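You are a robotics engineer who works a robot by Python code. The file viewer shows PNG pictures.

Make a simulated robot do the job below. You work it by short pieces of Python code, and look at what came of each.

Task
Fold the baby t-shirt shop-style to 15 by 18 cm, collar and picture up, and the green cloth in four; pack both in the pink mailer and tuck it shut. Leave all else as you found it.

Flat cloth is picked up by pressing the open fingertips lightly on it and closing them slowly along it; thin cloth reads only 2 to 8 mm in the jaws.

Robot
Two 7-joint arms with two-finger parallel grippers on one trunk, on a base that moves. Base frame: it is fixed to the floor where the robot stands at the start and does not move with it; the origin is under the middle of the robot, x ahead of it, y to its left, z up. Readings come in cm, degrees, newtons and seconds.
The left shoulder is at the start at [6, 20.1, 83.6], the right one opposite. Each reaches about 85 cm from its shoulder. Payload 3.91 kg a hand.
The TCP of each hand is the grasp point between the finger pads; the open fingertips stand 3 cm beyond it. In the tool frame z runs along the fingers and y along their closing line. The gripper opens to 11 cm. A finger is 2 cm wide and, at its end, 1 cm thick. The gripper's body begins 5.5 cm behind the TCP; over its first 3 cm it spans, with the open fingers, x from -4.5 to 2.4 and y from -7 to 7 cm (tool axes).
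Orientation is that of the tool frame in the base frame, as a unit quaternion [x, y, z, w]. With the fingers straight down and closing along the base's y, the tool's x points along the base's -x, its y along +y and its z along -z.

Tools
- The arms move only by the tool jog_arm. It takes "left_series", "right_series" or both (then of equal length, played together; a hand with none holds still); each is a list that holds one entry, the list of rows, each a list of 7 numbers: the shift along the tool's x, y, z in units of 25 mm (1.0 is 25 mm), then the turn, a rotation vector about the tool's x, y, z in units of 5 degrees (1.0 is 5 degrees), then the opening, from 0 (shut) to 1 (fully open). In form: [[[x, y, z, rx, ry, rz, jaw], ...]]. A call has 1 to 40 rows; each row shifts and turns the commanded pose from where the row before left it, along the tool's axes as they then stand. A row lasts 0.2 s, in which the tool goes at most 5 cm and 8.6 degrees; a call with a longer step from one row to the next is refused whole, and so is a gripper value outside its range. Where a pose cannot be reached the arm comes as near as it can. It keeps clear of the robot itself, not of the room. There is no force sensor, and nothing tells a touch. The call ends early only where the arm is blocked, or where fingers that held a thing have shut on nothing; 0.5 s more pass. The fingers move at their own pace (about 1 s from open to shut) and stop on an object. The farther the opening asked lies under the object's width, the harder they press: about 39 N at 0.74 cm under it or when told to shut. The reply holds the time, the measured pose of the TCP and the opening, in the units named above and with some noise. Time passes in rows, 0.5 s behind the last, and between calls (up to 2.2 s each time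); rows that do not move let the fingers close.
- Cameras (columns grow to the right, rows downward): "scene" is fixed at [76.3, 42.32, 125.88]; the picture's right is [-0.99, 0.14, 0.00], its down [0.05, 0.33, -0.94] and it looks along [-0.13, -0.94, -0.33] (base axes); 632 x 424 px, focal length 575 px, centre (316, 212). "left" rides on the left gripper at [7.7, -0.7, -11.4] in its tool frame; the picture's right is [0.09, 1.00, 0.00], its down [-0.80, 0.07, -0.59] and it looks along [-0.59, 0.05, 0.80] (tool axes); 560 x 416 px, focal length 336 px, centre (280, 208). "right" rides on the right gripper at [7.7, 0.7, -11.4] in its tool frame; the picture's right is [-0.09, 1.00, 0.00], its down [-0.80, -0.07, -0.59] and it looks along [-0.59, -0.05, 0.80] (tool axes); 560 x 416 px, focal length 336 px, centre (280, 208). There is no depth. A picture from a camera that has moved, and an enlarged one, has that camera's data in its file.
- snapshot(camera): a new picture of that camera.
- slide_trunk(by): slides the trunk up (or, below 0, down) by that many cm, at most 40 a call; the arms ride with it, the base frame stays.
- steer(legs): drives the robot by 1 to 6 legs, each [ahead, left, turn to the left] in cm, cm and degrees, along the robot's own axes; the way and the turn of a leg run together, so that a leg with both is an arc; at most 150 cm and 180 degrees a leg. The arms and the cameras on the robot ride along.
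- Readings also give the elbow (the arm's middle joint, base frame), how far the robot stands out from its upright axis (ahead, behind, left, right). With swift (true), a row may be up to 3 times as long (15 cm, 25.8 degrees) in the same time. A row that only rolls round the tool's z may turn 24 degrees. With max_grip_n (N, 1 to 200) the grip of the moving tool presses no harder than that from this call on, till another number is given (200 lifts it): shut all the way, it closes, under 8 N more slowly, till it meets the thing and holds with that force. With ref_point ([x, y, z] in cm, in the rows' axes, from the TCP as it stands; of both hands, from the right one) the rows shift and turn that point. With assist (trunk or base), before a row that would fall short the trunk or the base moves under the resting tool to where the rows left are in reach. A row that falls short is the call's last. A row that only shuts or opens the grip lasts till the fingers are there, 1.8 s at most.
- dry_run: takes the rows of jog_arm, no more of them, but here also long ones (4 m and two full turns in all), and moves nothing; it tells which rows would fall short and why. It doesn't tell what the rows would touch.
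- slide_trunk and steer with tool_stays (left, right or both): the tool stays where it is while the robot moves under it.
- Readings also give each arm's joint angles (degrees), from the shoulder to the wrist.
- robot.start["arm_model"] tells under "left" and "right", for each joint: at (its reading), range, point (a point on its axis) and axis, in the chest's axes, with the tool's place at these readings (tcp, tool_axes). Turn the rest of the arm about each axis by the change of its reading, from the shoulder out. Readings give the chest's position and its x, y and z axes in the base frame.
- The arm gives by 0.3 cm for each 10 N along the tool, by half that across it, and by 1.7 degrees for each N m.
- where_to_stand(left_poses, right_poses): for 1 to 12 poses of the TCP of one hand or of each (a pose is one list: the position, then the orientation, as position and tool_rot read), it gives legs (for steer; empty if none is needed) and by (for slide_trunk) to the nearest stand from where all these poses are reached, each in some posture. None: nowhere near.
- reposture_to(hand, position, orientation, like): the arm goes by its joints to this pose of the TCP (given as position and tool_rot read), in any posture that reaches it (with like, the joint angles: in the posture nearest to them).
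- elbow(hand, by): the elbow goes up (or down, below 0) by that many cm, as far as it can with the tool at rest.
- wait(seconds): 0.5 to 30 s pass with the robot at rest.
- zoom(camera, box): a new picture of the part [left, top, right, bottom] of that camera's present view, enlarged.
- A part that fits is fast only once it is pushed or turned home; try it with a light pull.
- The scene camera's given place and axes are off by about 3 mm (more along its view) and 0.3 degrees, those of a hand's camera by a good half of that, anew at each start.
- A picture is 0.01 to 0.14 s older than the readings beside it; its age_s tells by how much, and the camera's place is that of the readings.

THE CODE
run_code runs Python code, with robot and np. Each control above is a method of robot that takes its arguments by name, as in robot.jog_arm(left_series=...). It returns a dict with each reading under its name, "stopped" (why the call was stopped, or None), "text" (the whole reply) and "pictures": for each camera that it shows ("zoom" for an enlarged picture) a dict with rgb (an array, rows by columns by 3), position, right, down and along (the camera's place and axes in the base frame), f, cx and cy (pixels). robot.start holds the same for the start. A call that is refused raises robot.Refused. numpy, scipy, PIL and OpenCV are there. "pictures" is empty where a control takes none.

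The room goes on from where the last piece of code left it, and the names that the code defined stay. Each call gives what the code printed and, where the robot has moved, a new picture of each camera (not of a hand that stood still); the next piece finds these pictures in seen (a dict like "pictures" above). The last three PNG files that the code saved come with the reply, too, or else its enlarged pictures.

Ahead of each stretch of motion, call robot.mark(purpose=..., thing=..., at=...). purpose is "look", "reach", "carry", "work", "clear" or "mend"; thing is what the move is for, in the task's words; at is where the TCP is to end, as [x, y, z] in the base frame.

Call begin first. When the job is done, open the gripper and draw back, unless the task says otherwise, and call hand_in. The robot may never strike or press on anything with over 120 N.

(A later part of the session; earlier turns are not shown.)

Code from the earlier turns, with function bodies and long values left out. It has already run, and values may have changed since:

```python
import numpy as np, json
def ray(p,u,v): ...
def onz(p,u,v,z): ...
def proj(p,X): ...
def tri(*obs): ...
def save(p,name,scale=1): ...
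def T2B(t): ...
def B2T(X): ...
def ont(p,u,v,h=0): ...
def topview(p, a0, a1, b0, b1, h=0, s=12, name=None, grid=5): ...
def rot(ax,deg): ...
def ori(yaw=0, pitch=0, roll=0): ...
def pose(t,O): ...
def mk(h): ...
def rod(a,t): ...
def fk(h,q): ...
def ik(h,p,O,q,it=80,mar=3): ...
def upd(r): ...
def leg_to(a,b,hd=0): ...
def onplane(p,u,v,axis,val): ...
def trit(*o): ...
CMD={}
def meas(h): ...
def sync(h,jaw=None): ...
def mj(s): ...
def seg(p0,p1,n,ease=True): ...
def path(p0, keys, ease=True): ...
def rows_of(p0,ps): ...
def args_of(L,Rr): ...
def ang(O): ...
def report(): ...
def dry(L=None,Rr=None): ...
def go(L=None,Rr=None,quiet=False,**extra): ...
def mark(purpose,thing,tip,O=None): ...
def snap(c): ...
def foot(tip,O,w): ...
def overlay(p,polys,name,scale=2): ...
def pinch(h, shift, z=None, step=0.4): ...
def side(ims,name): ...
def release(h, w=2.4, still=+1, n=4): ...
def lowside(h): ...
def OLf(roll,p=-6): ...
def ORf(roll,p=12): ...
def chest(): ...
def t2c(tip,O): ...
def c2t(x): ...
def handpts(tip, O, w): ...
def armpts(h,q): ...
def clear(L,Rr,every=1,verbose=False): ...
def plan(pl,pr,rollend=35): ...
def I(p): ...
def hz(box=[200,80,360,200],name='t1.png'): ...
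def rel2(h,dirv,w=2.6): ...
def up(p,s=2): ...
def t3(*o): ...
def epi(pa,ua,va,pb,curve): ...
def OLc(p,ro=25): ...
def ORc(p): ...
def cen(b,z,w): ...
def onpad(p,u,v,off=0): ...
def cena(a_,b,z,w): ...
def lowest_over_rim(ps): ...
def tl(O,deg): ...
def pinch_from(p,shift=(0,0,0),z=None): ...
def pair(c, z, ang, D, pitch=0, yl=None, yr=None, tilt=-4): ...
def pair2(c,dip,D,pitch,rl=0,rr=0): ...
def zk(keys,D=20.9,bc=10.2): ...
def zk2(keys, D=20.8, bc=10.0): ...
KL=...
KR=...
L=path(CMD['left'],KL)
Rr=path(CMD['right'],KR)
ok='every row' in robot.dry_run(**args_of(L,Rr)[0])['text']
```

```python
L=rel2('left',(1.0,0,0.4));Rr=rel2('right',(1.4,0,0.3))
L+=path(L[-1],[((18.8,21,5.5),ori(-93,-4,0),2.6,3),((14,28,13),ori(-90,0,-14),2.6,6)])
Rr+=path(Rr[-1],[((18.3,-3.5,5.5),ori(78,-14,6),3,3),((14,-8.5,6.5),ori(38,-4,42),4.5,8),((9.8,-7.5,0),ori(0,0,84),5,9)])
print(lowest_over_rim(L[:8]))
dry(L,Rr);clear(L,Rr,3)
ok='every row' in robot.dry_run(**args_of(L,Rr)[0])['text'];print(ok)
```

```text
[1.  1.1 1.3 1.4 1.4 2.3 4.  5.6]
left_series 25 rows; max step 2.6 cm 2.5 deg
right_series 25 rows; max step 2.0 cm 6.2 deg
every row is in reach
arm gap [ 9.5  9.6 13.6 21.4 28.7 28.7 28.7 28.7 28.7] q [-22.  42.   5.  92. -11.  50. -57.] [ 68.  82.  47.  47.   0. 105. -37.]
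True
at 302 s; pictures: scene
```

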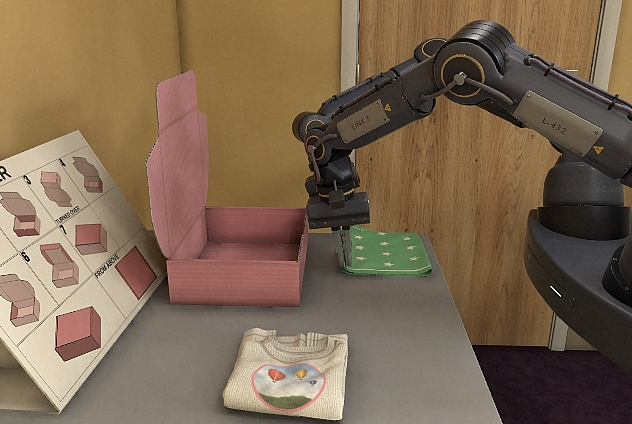

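```python
mark('reach','green cloth',Rr[-1][0],Rr[-1][1])
go(L,Rr)
pl=snap('left');pr=snap('right');ps=snap('scene')
topview(pl,-5,25,-6,28,0.25,24,'t1.png',5)
zs=robot.zoom(camera='scene',box=[320,200,470,300])['pictures']['zoom'];save(zs,'s.png',2)
save(pr,'r.png',2)
```

```text
t 311.8
left tip [14.   28.1  12.94] err [-0.    0.1  -0.06] rot err 0.4 w 2.57 q [-22.8, 41.4, 3.6, 91.9, -10.7, 49.9, -57.5]
right tip [ 9.76 -7.59 -0.12] err [-0.04 -0.09 -0.12] rot err 0.2 w 4.84 q [68.4, 81.6, 46.9, 47.5, -0.2, 105.3, -36.6]
at 312 s; pictures: scene, right, left, t1.png, s.png, r.png
```

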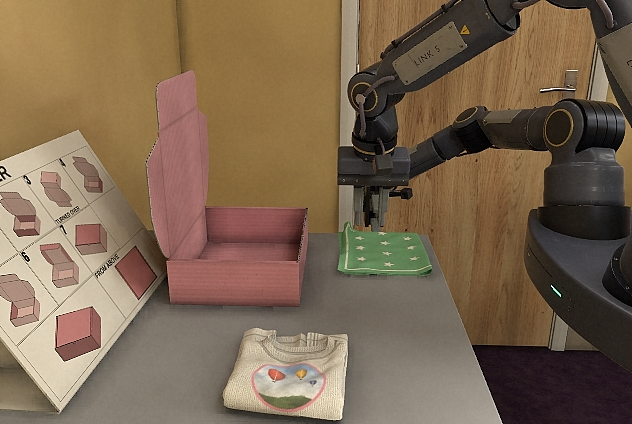

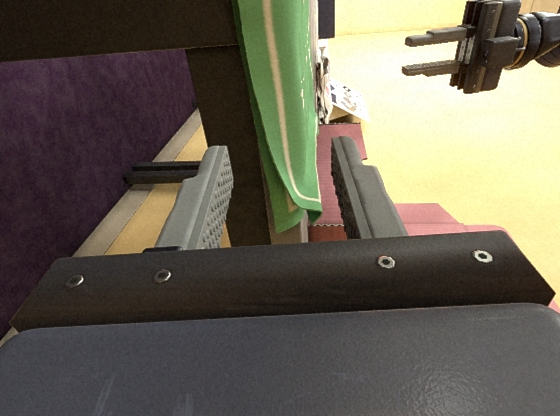

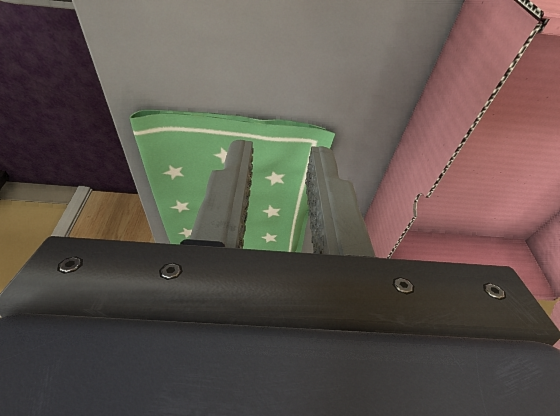

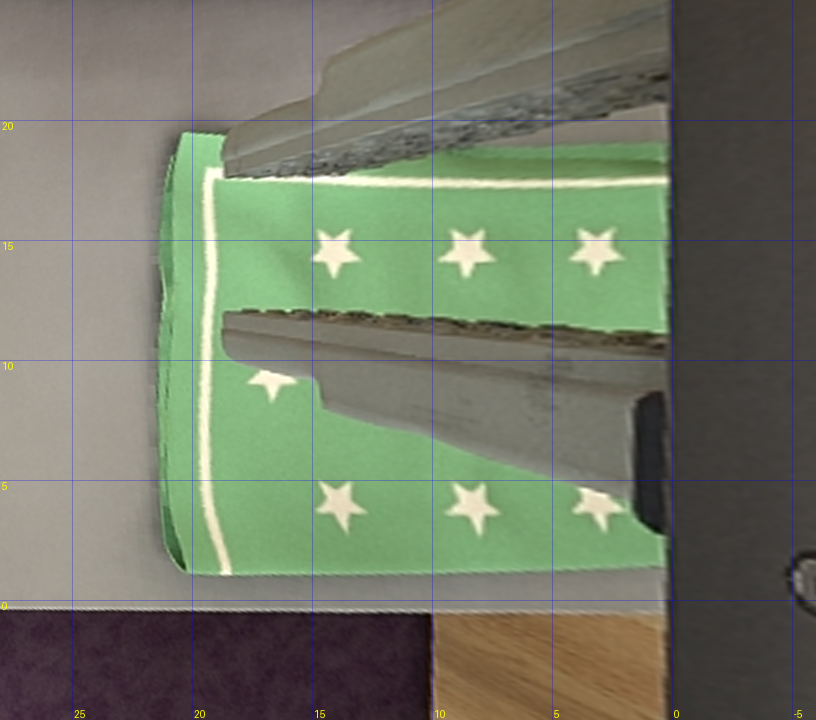

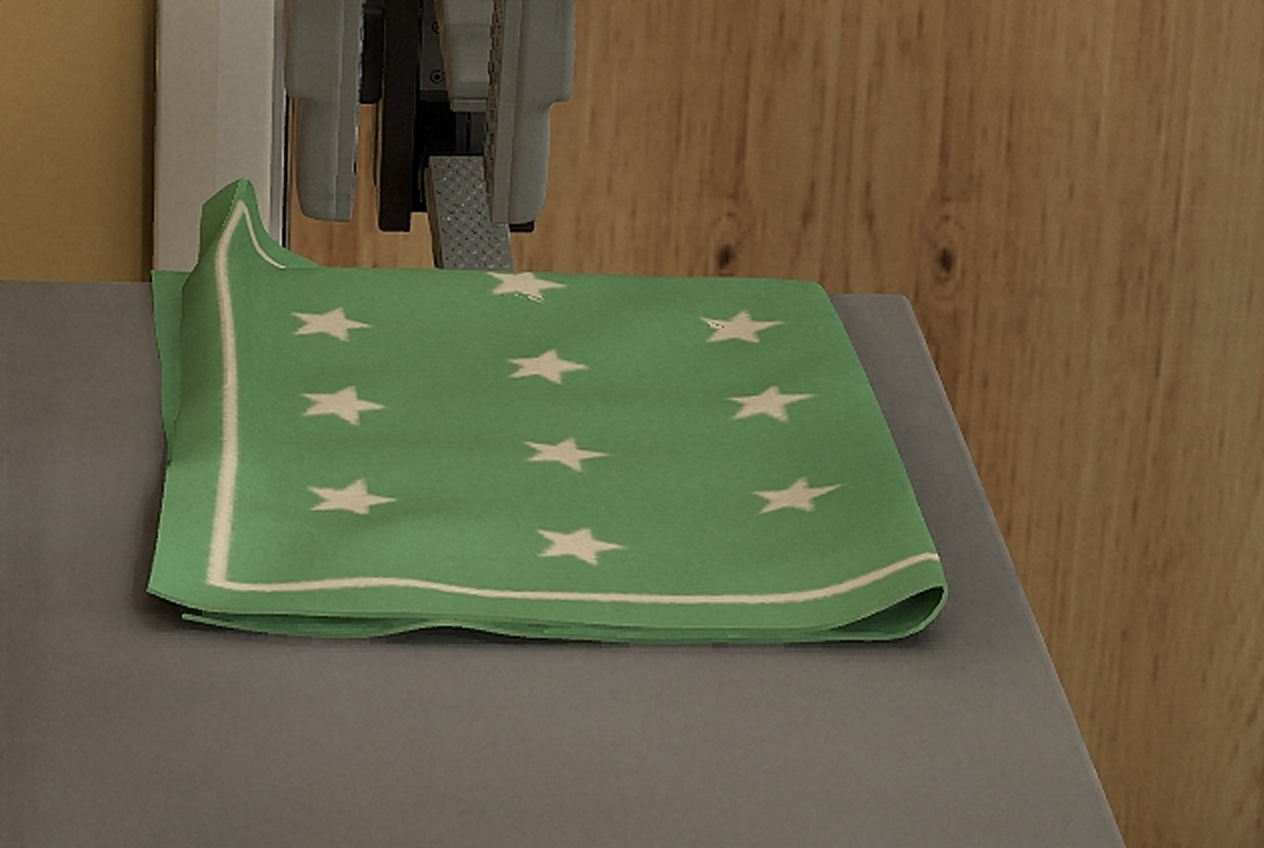

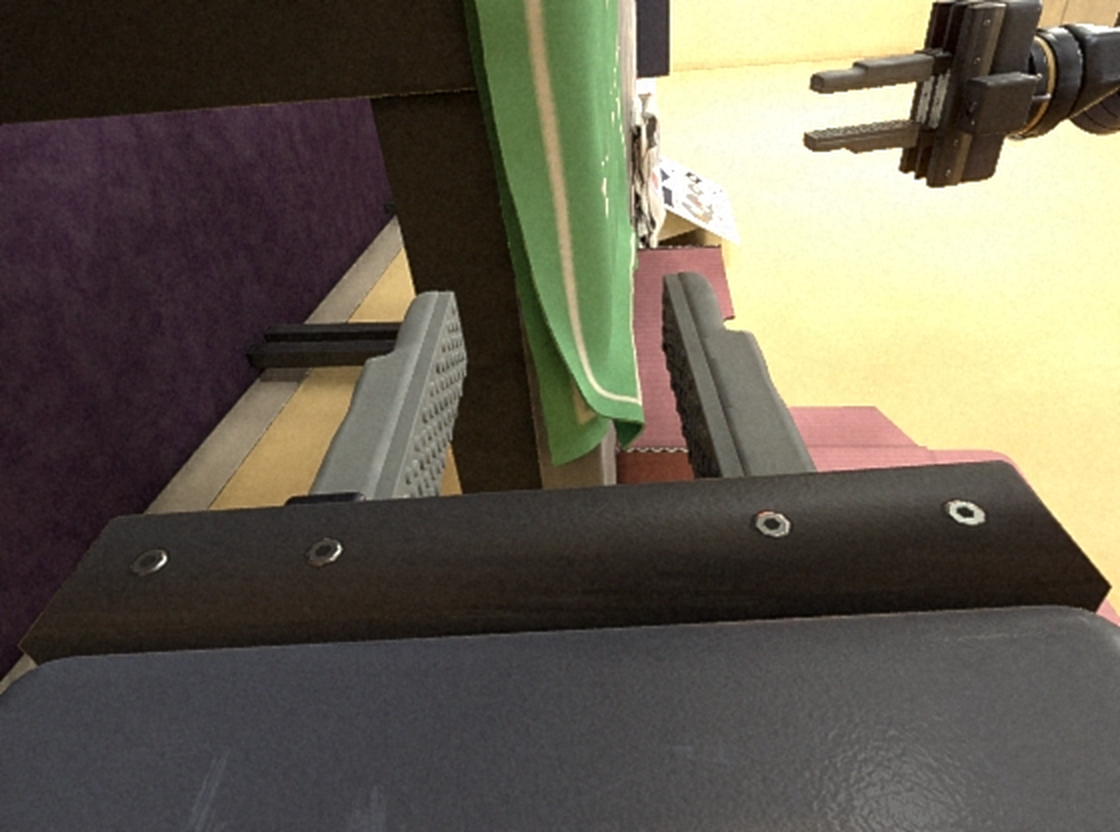

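```python
for b in(-1.8,-2.4,-3.0):
    print(b,'lower',[onplane(pr,u/2,v/2,1,b) for u,v in((465,10),(490,140),(515,280),(555,462))],'upper',[onplane(pr,u/2,v/2,1,b) for u,v in((478,10),(500,140),(530,280),(600,415))])
print('table top/bottom edge',onplane(pr,615/2,470/2,1,-0.1),onplane(pr,542/2,480/2,1,-0.1))
print('stripe',[onplane(pr,u/2,v/2,1,-1.5) for u,v in((533,10),(548,140),(565,280))])
zr=robot.zoom(camera='right',box=[190,60,400,250])['pictures']['zoom'];save(zr,'r.png',2)
print(B2T(pr['position']))
```

```text
-1.8 lower [array([ 3.72, -1.8 , -2.75]), array([ 6.98, -1.8 , -2.59]), array([11.39, -1.8 , -2.44]), array([19.26, -1.8 , -1.87])] upper [array([ 3.75, -1.8 , -2.4 ]), array([ 7. , -1.8, -2.3]), array([11.41, -1.8 , -1.94]), array([16.95, -1.8 ,  0.05])]
-2.4 lower [array([ 3.67, -2.4 , -2.6 ]), array([ 6.83, -2.4 , -2.45]), array([11.11, -2.4 , -2.3 ]), array([18.74, -2.4 , -1.75])] upper [array([ 3.7 , -2.4 , -2.27]), array([ 6.85, -2.4 , -2.17]), array([11.13, -2.4 , -1.82]), array([16.51, -2.4 ,  0.11])]
-3.0 lower [array([ 3.62, -3.  , -2.46]), array([ 6.69, -3.  , -2.31]), array([10.83, -3.  , -2.17]), array([18.23, -3.  , -1.63])] upper [array([ 3.64, -3.  , -2.14]), array([ 6.7 , -3.  , -2.04]), array([10.85, -3.  , -1.7 ]), array([16.06, -3.  ,  0.17])]
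table top/bottom edge [21.17 -0.1   0.36] [21.76 -0.1  -2.88]
stripe [array([ 3.89, -1.5 , -1.01]), array([ 7.17, -1.5 , -0.94]), array([11.6 , -1.5 , -0.83])]
[  2.05 -21.81   2.05]
at 312 s; pictures: r.png
```

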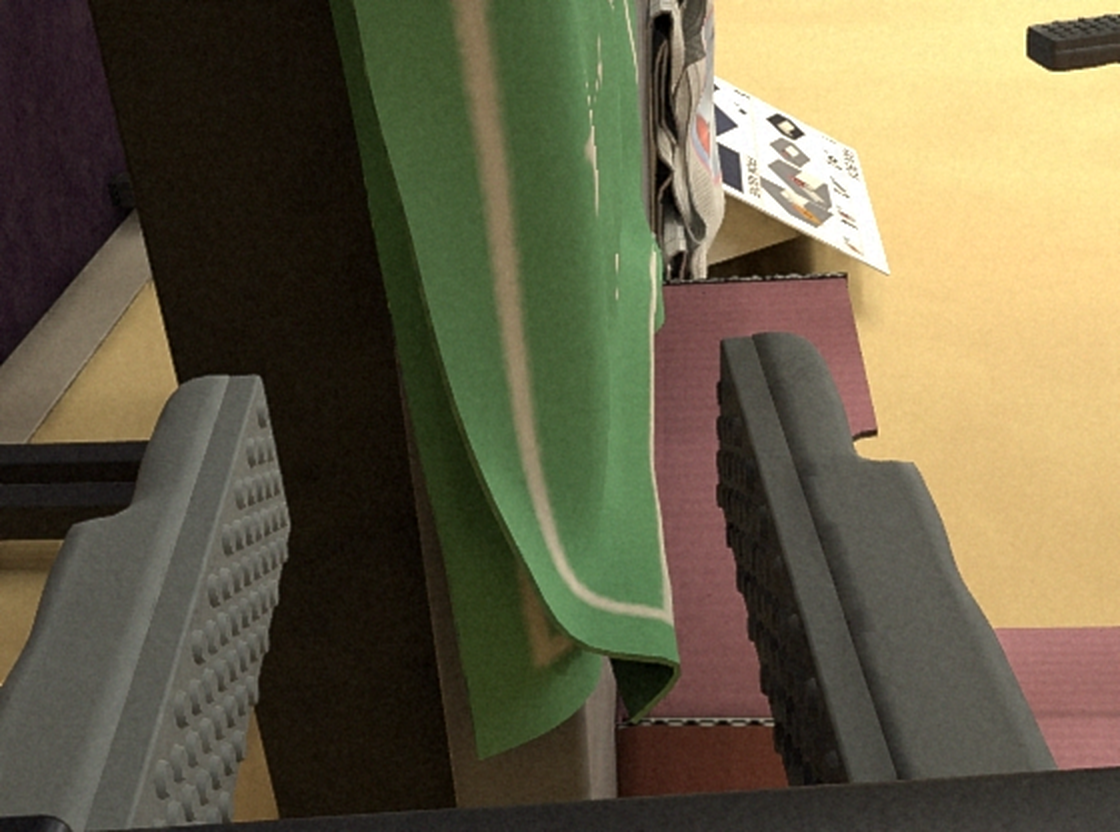

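```python
OS=ori(0,0,84)
Rr=path(CMD['right'],[((10.0,-4.5,-0.75),OS,5,2),((10.0,-0.7,-0.75),OS,5,4)])
Rr+=path(Rr[-1],[((10.0,-0.7,0.3),OS,2.4,3),((10.0,-0.7,0.75),OS,0,4)])+[(np.array([10.0,-0.7,0.75]),OS,0)]*2
Rr+=path(Rr[-1],[((10.0,-2.2,2.0),ori(0,0,68),0,3)])
ok='every row' in robot.dry_run(**args_of(None,Rr)[0])['text'];print(ok)
if ok:
    mark('reach','green cloth',(10,-0.7,0.75),OS)
    go(None,Rr)
    zr=robot.zoom(camera='right',box=[150,0,430,250])['pictures']['zoom'];save(zr,'r.png',2)
    zs=robot.zoom(camera='scene',box=[320,190,470,290])['pictures']['zoom'];save(zs,'s.png',2)
```

```text
True
t 315.9
left tip [13.99 28.12 12.94] err [-0.01  0.12 -0.06] rot err 0.4 w 2.57 q [-22.8, 41.5, 3.6, 91.9, -10.7, 49.9, -57.5]
right tip [ 9.98 -2.18  1.91] err [-0.02  0.02 -0.09] rot err 0.2 w 1.17 q [70.2, 67.1, 47.3, 73.3, -4.9, 81.6, -32.5]
at 316 s; pictures: scene, right, r.png, s.png
```

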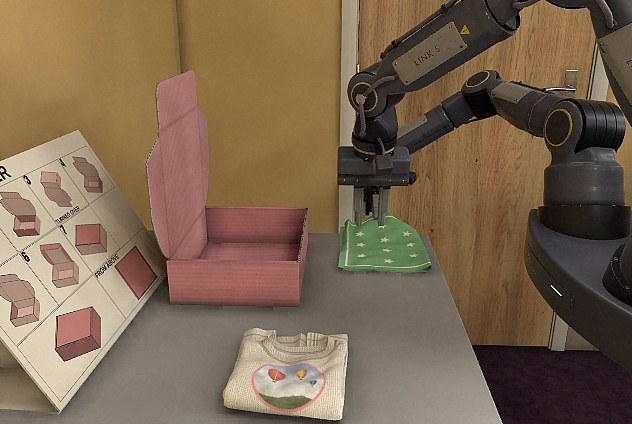

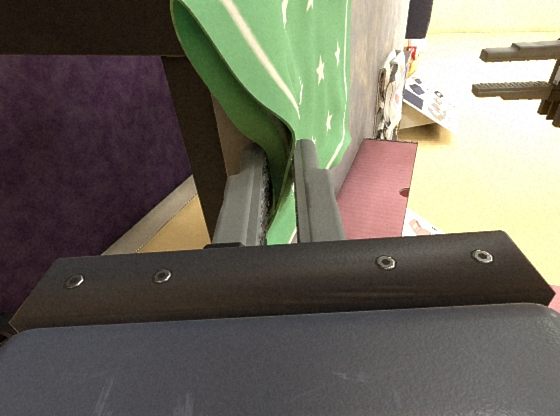

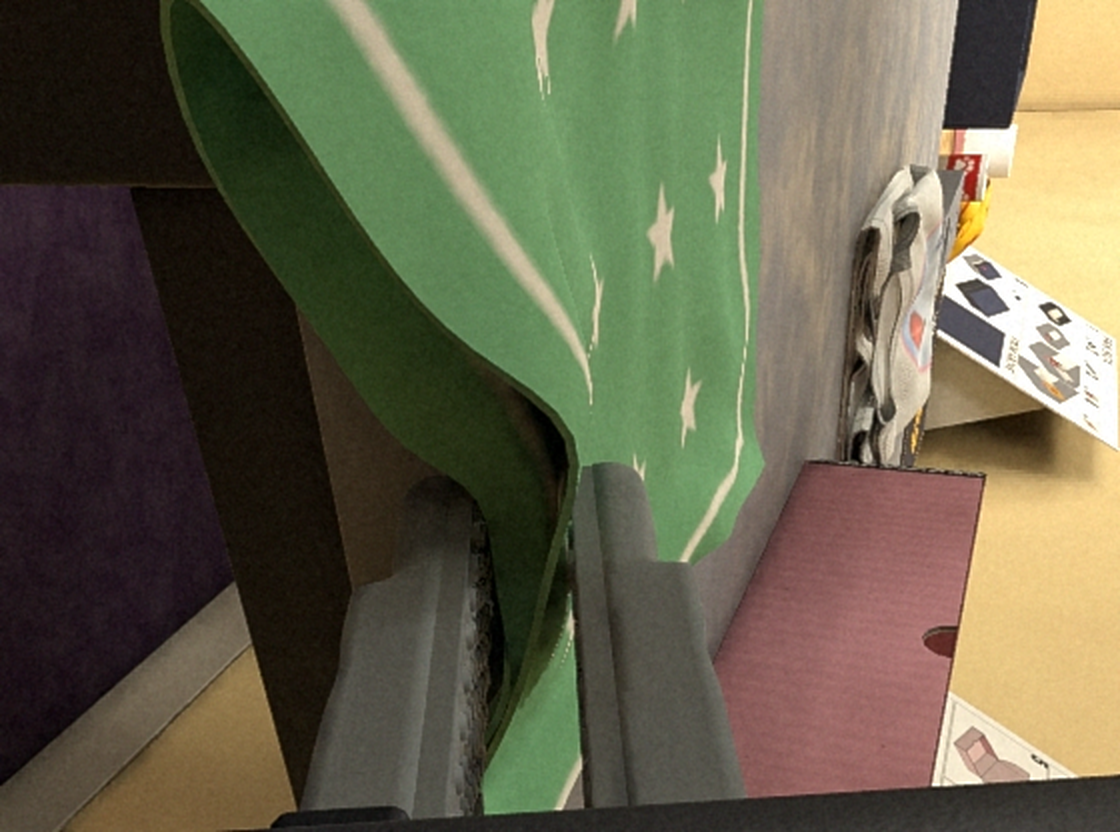

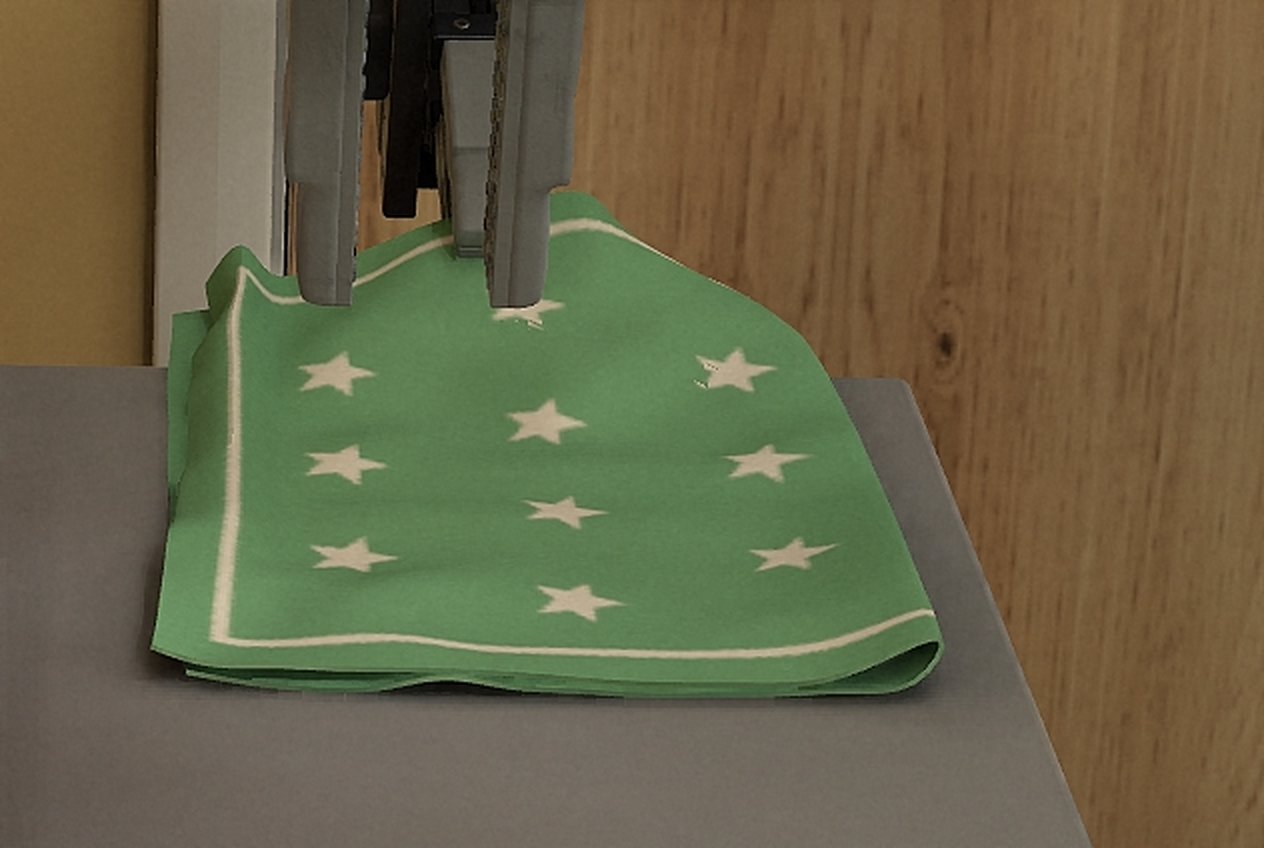

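```python
Rr=path(CMD['right'],[((10.0,-4.0,3.6),ori(0,0,54),0,3),((10.1,-5.6,5.8),ori(0,0,40),0,3)])
ok='every row' in robot.dry_run(**args_of(None,Rr)[0])['text'];print(ok)
if ok:
    mark('work','green cloth',Rr[-1][0],Rr[-1][1])
    go(None,Rr)
    zr=robot.zoom(camera='right',box=[130,0,450,250])['pictures']['zoom'];save(zr,'r.png',2)
    zs=robot.zoom(camera='scene',box=[320,180,470,280])['pictures']['zoom'];save(zs,'s.png',2)
    pl=snap('left');topview(pl,-5,25,-6,28,0.25,24,'t1.png',5)
```

```text
True
t 317.8
left tip [14.01 28.09 12.93] err [ 0.01  0.09 -0.07] rot err 0.4 w 2.57 q [-22.8, 41.5, 3.6, 91.9, -10.7, 49.9, -57.5]
right tip [10.14 -5.6   5.71] err [ 0.04 -0.   -0.09] rot err 0.1 w 1.13 q [66.7, 47.0, 45.3, 84.9, -15.0, 69.3, -22.5]
at 318 s; pictures: scene, right, r.png, s.png, t1.png
```

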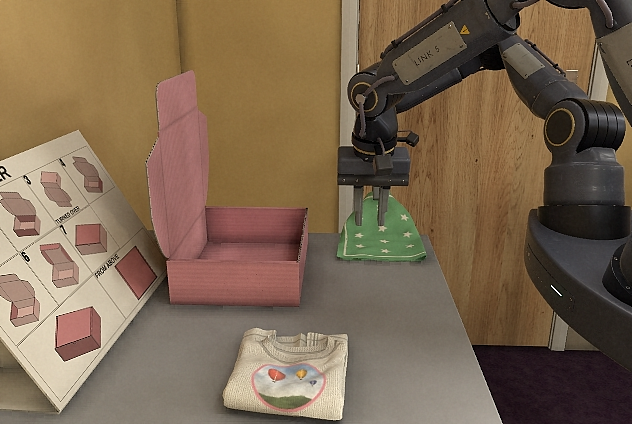

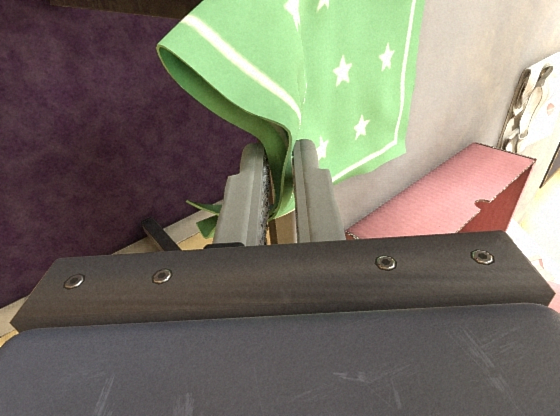

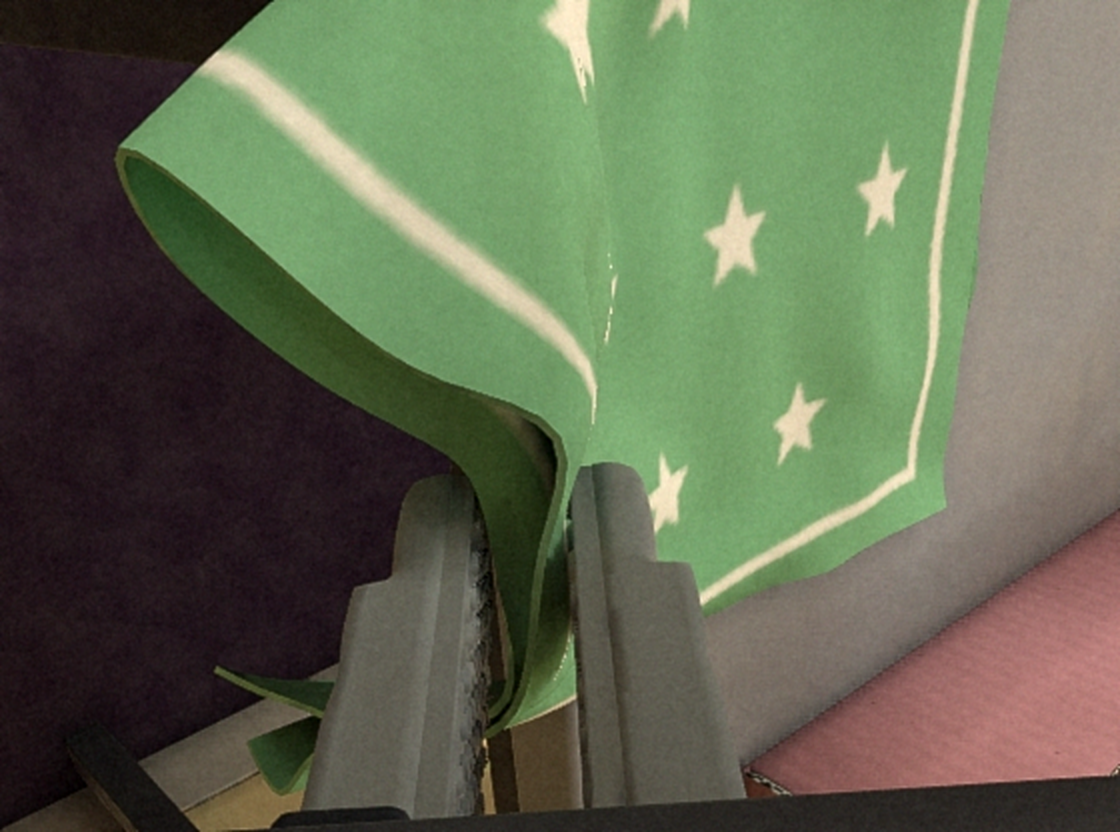

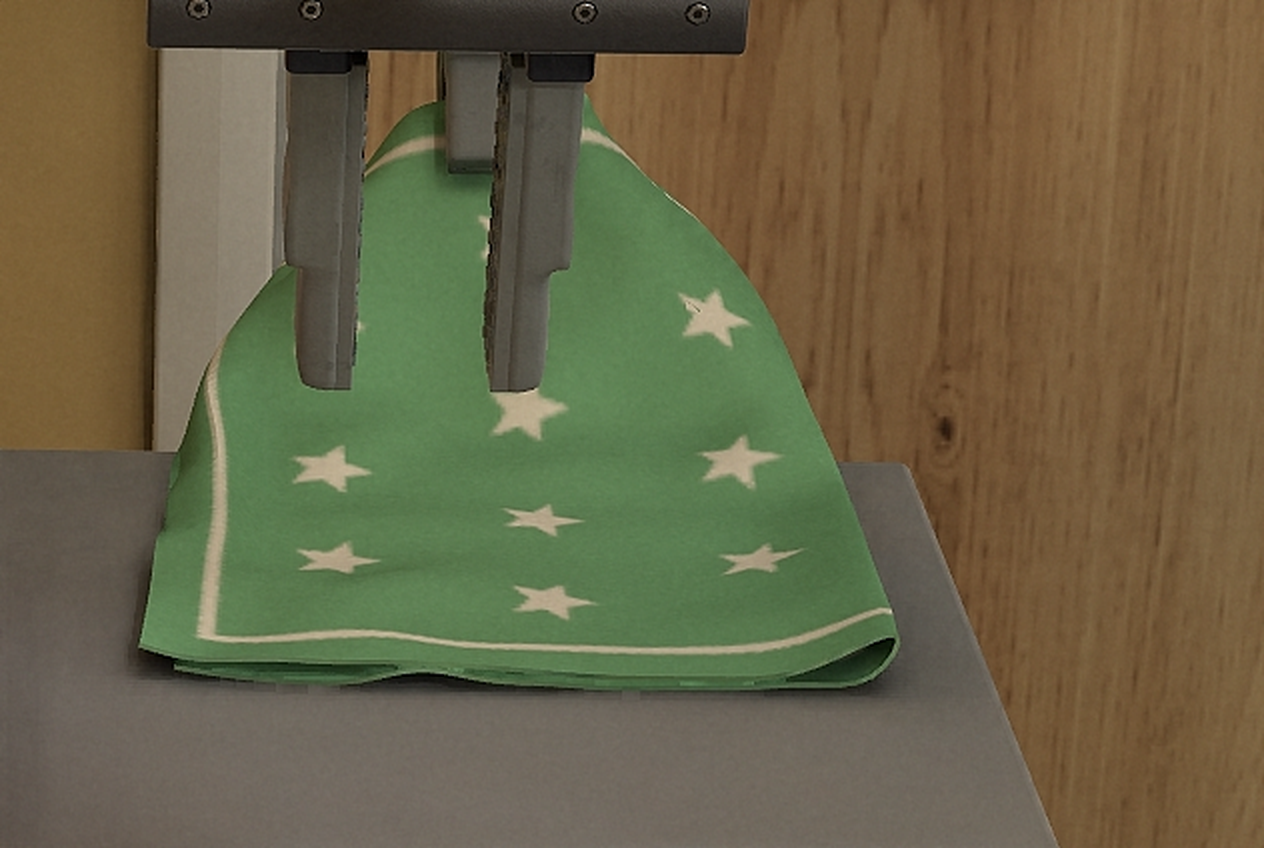

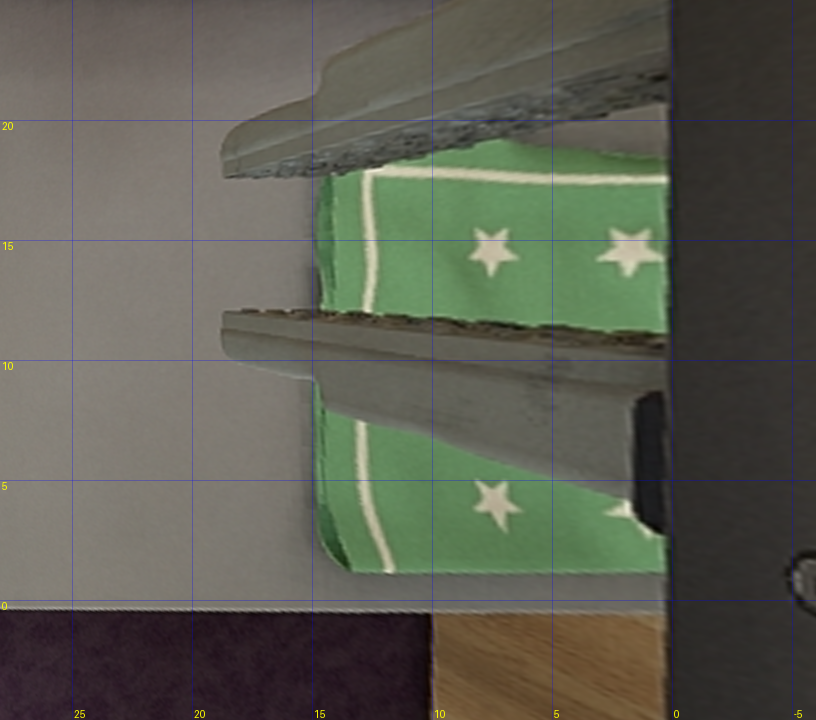

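```python
Rr=path(CMD['right'],[((10.1,-7.6,8.0),ori(0,0,30),0,3),((10.1,-8.9,10.0),ori(0,0,22),0,3)])
L=path(CMD['left'],[((12,36,17),ori(-90,0,-36),2.6,6)])
ok='every row' in robot.dry_run(**args_of(L,Rr)[0])['text'];print(ok)
if ok:
    go(L,Rr)
    zs=robot.zoom(camera='scene',box=[310,160,490,280])['pictures']['zoom'];save(zs,'s.png',2)
    pl=snap('left');pr=snap('right');side([topview(pl,-5,25,-6,20,0.25,20,None,5),topview(pr,-5,25,-6,20,0.25,20,None,5)],'t1.png');save(pr,'r.png',2)
```

```text
True
t 319.8
left tip [11.94 36.09 16.99] err [-0.06  0.09 -0.01] rot err 0.2 w 2.57 q [7.9, 28.1, 18.2, 103.8, 9.8, 47.4, -88.5]
right tip [10.13 -8.9   9.94] err [ 0.03  0.   -0.06] rot err 0.1 w 1.13 q [61.7, 34.4, 42.1, 88.7, -22.3, 66.7, -15.5]
at 320 s; pictures: scene, right, left, s.png, t1.png, r.png
```

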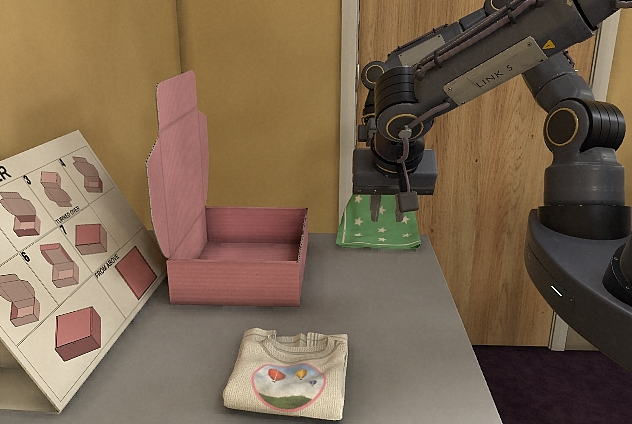

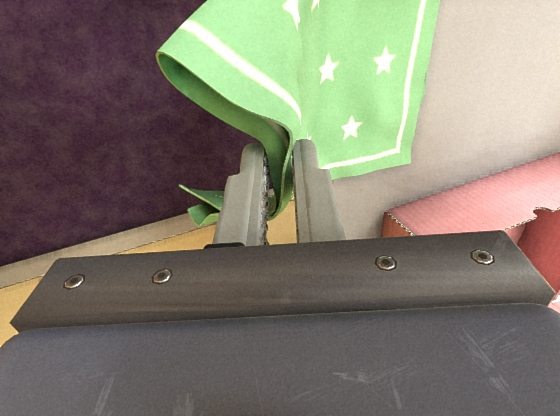

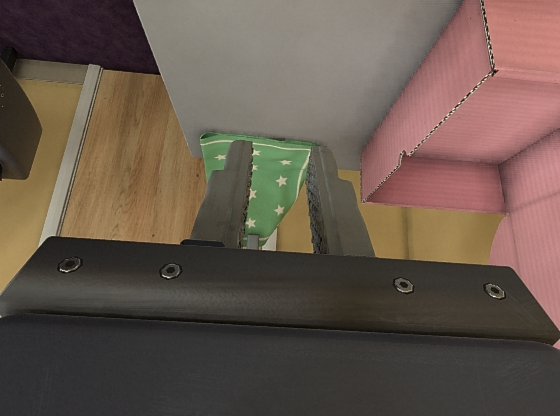

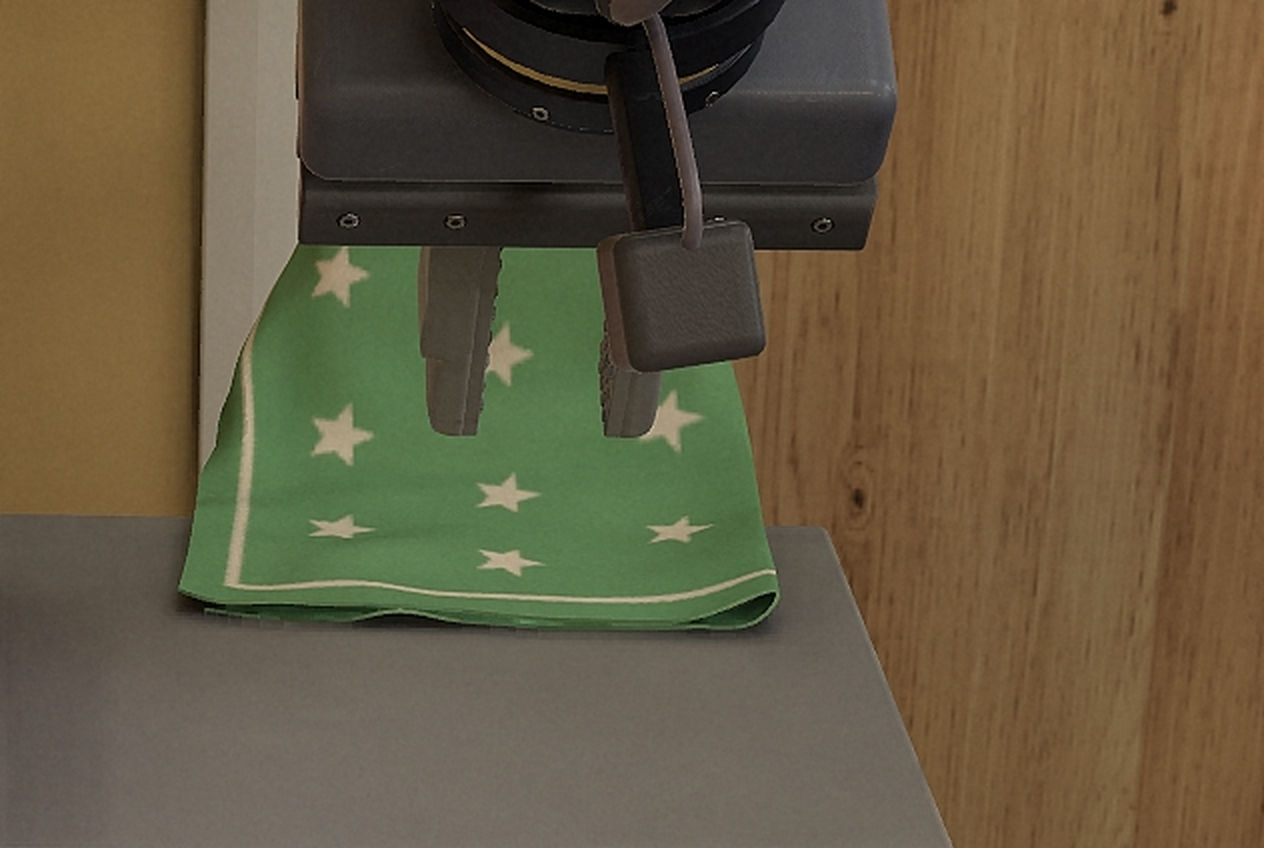

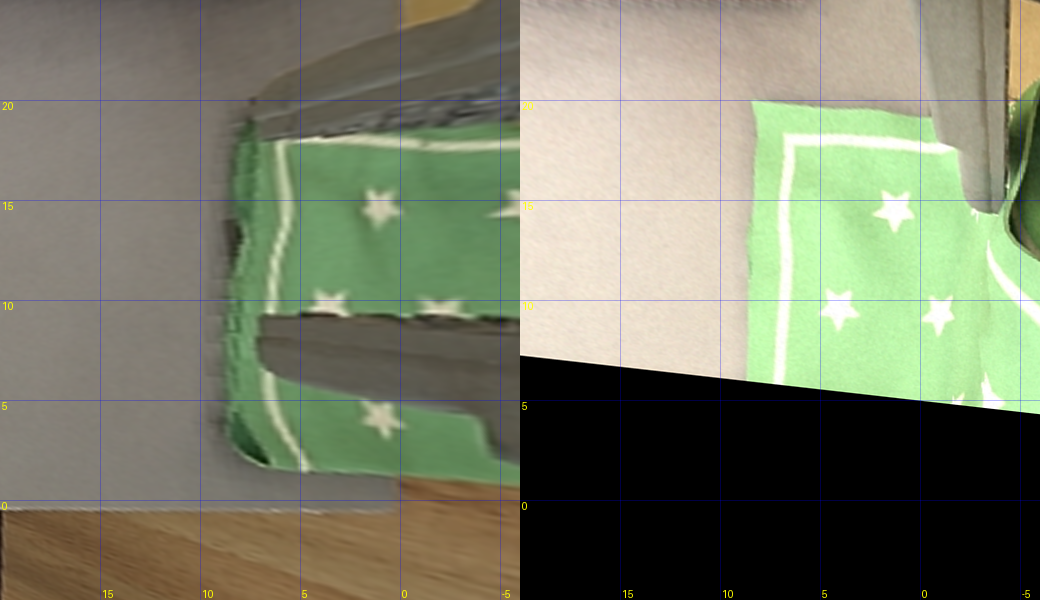

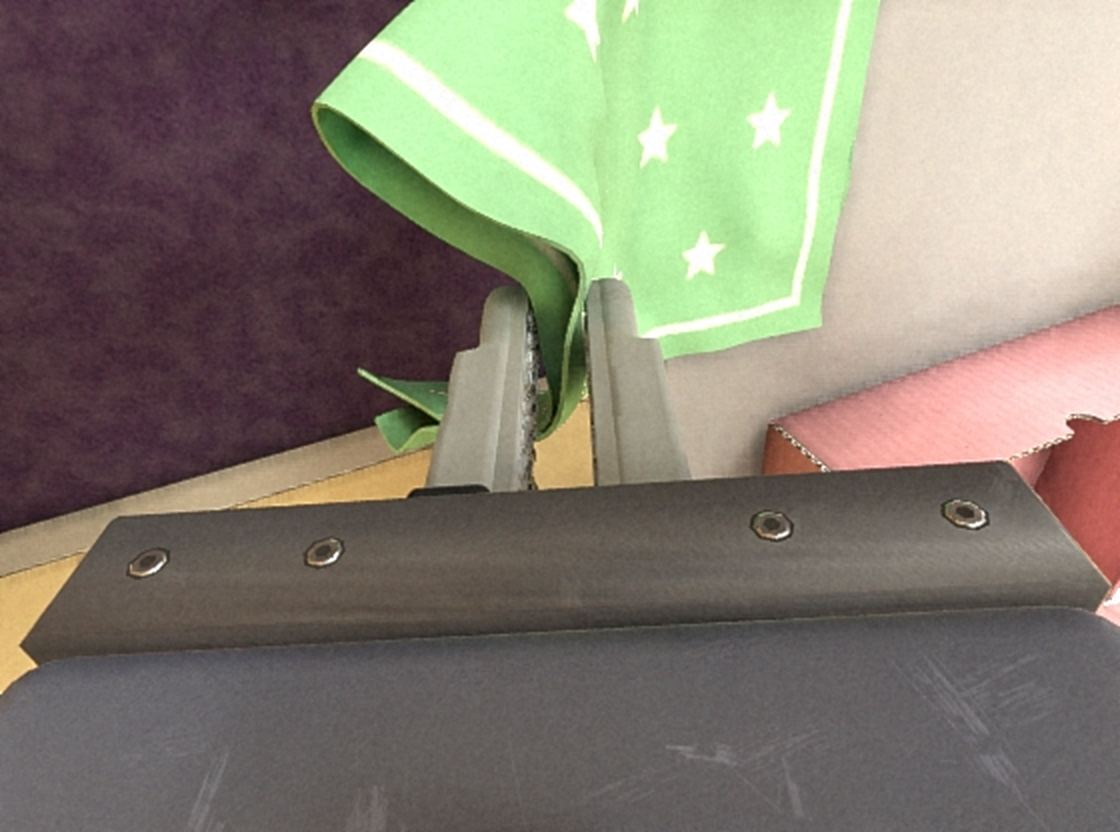

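```python
Rr=path(CMD['right'],[((10.2,-4.6,11.3),ori(0,0,-2),0,4),((10.4,0.8,9.6),ori(0,0,-26),0,4),((10.5,4.6,6.0),ori(0,0,-46),0,4)])
dry(None,Rr);clear(None,Rr,2)
ok='every row' in robot.dry_run(**args_of(None,Rr)[0])['text'];print(ok)
if ok:
    mark('work','green cloth',Rr[-1][0],Rr[-1][1])
    go(None,Rr)
    zs=robot.zoom(camera='scene',box=[310,160,490,280])['pictures']['zoom'];save(zs,'s.png',2)
    zl=robot.zoom(camera='left',box=[150,70,390,250])['pictures']['zoom'];save(zl,'l.png',2)
    pr=snap('right');save(pr,'r.png',2)
```

```text
right_series 12 rows; max step 2.0 cm 6.0 deg
every row is in reach
arm gap [28.7 28.7 28.7 24.7 18.4 11.5] q [  8.  29.  18. 103.  10.  47. -88.] [  0.  52.  19. 106. -76.  85.  70.]
True
t 323.4
left tip [12.01 36.18 16.95] err [ 0.01  0.18 -0.05] rot err 0.3 w 2.57 q [7.8, 28.0, 18.1, 103.7, 9.7, 47.6, -88.3]
right tip [10.56  4.6   5.91] err [ 0.06  0.   -0.09] rot err 0.2 w 0.35 q [0.5, 51.9, 19.1, 106.1, -76.3, 85.7, 70.1]
at 324 s; pictures: scene, right, s.png, l.png, r.png
```

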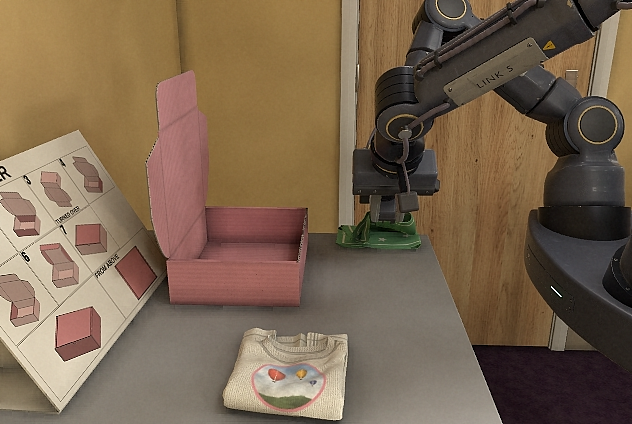

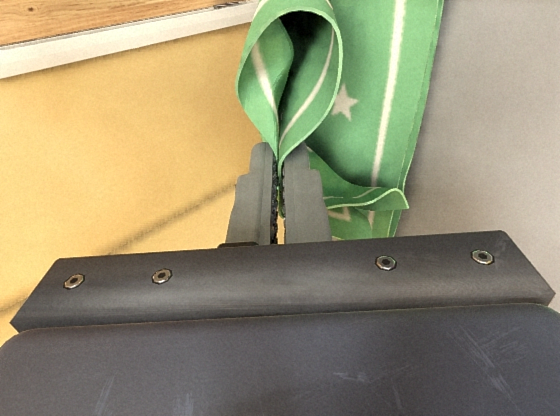

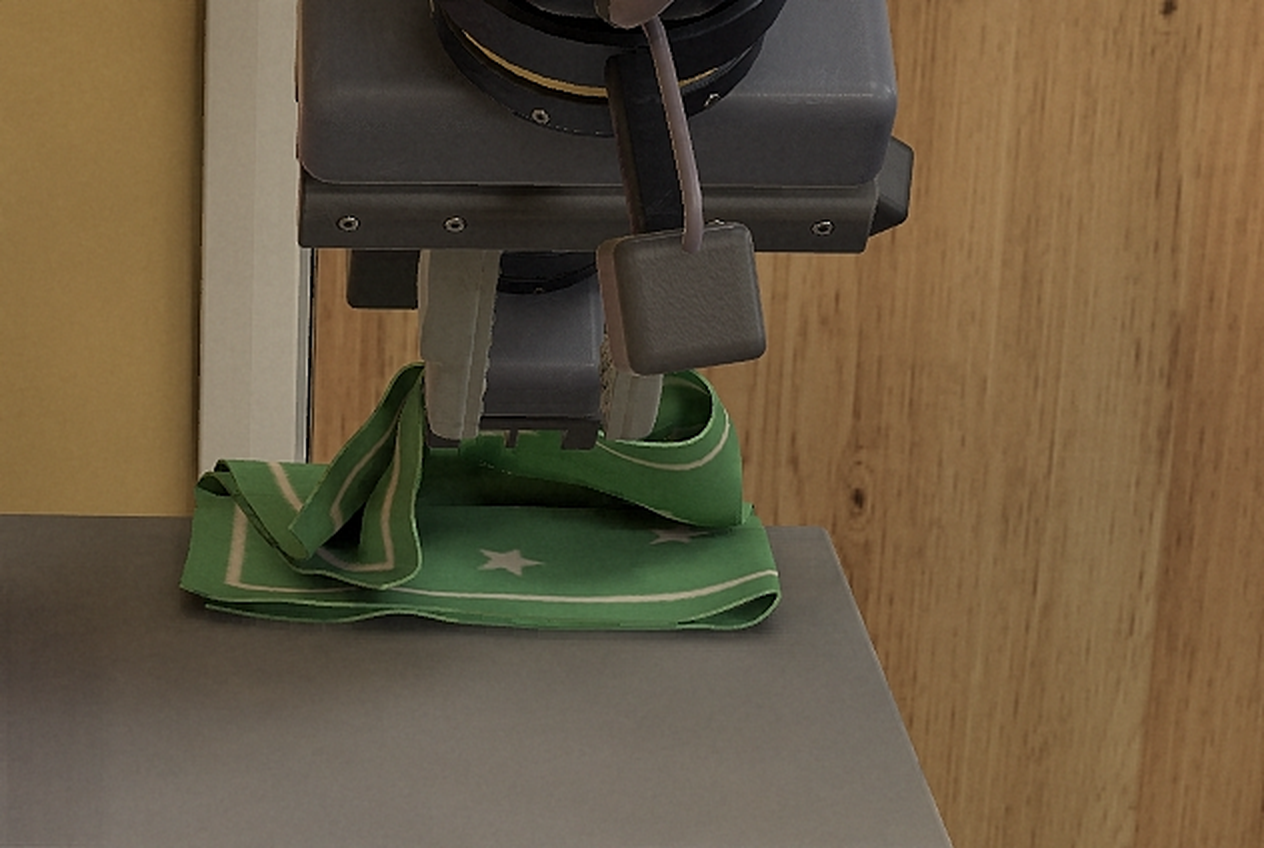

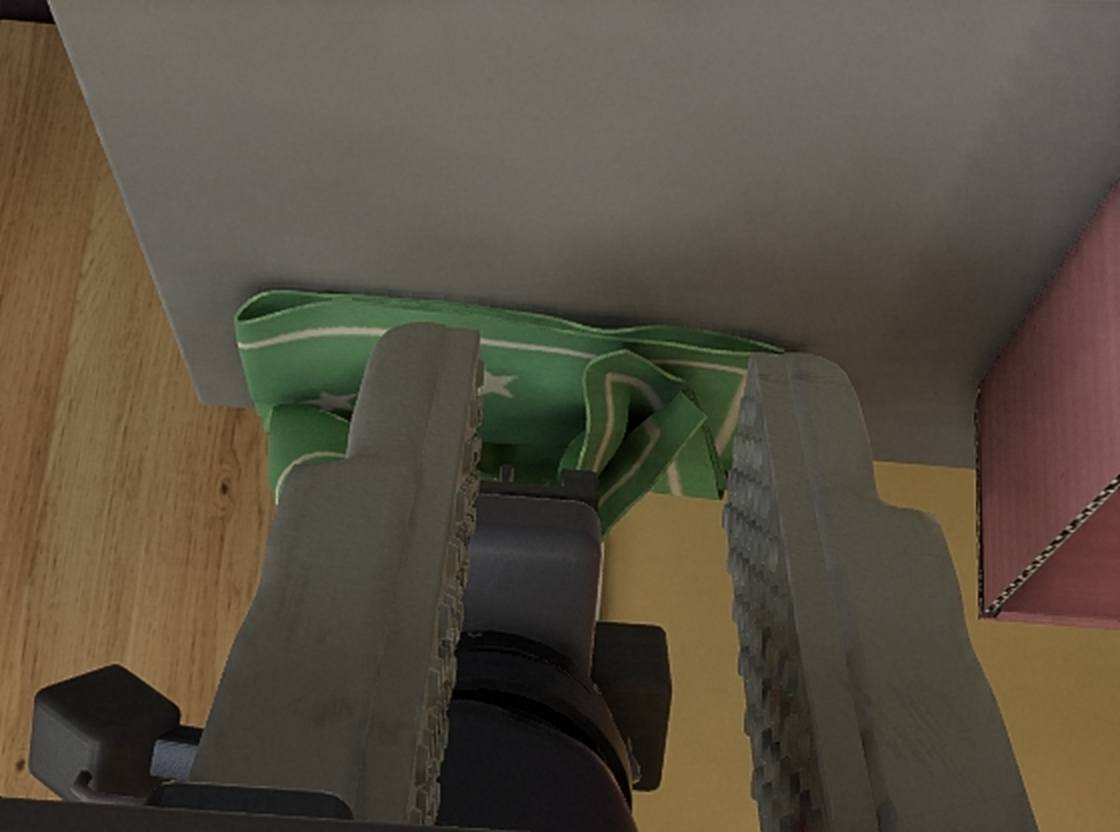

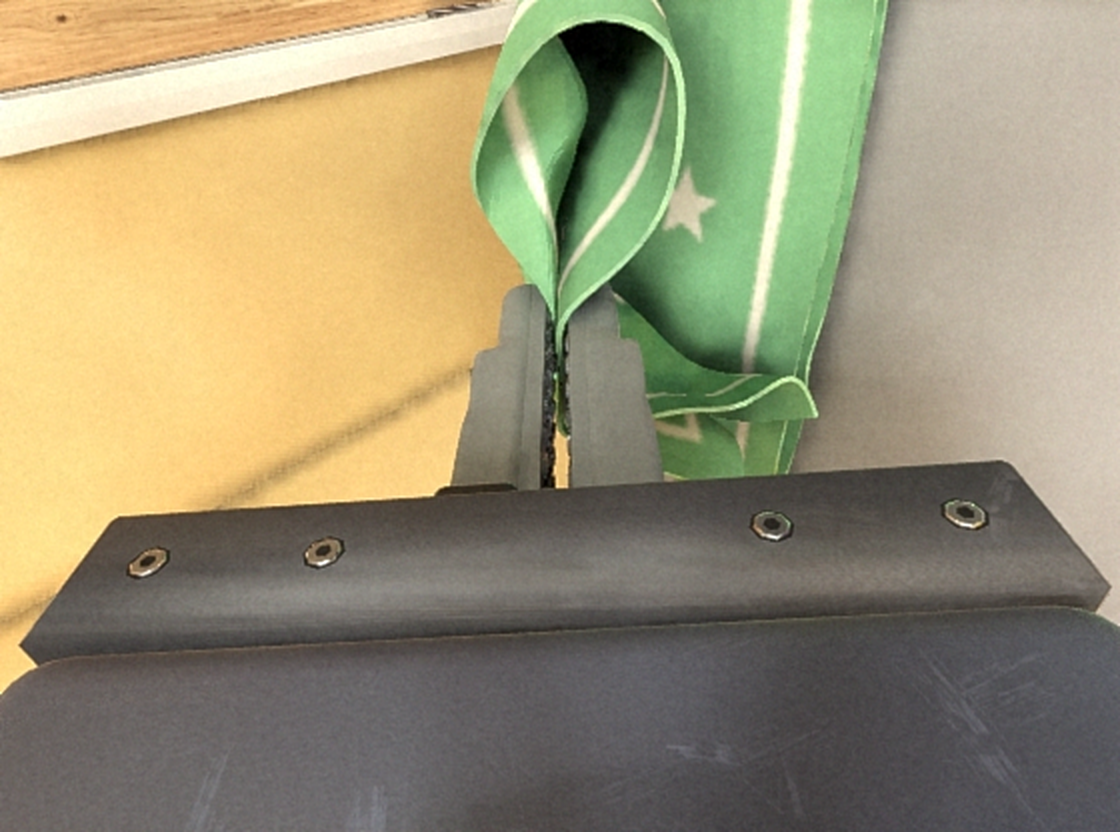

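```python
def tw(O,deg): return O@rot([0,0,1],deg)
Rr=path(CMD['right'],[((8.3,4.3,5.8),tw(ori(0,0,-44),24),0,4),((8.2,4.8,3.6),tw(ori(0,0,-44),18),0,3),((10.3,5.6,1.9),tw(ori(0,0,-48),0),0,5)])
dry(None,Rr);clear(None,Rr,2)
ok='every row' in robot.dry_run(**args_of(None,Rr)[0])['text'];print(ok)
if ok:
    mark('work','green cloth',Rr[-1][0],Rr[-1][1])
    go(None,Rr)
    zs=robot.zoom(camera='scene',box=[320,185,450,270])['pictures']['zoom'];save(zs,'s.png',2)
    zl=robot.zoom(camera='left',box=[170,90,370,240])['pictures']['zoom'];save(zl,'l.png',2)
    pr=snap('right');save(pr,'r.png',2)
```

```text
right_series 12 rows; max step 1.0 cm 6.0 deg
every row is in reach
arm gap [ 9.4 10.  10.   9.2  8.1  7.2] q [  8.  28.  18. 103.  10.  48. -88.] [ -1.  60.  17. 104. -79.  85.  75.]
True
t 326.6
left tip [12.01 36.18 16.95] err [ 0.01  0.18 -0.05] rot err 0.3 w 2.57 q [7.7, 28.0, 18.1, 103.7, 9.7, 47.6, -88.3]
right tip [10.34  5.59  1.82] err [ 0.04 -0.01 -0.08] rot err 0.3 w 0.35 q [-1.5, 59.6, 16.1, 104.1, -78.8, 85.0, 75.3]
at 327 s; pictures: scene, right, s.png, l.png, r.png
```

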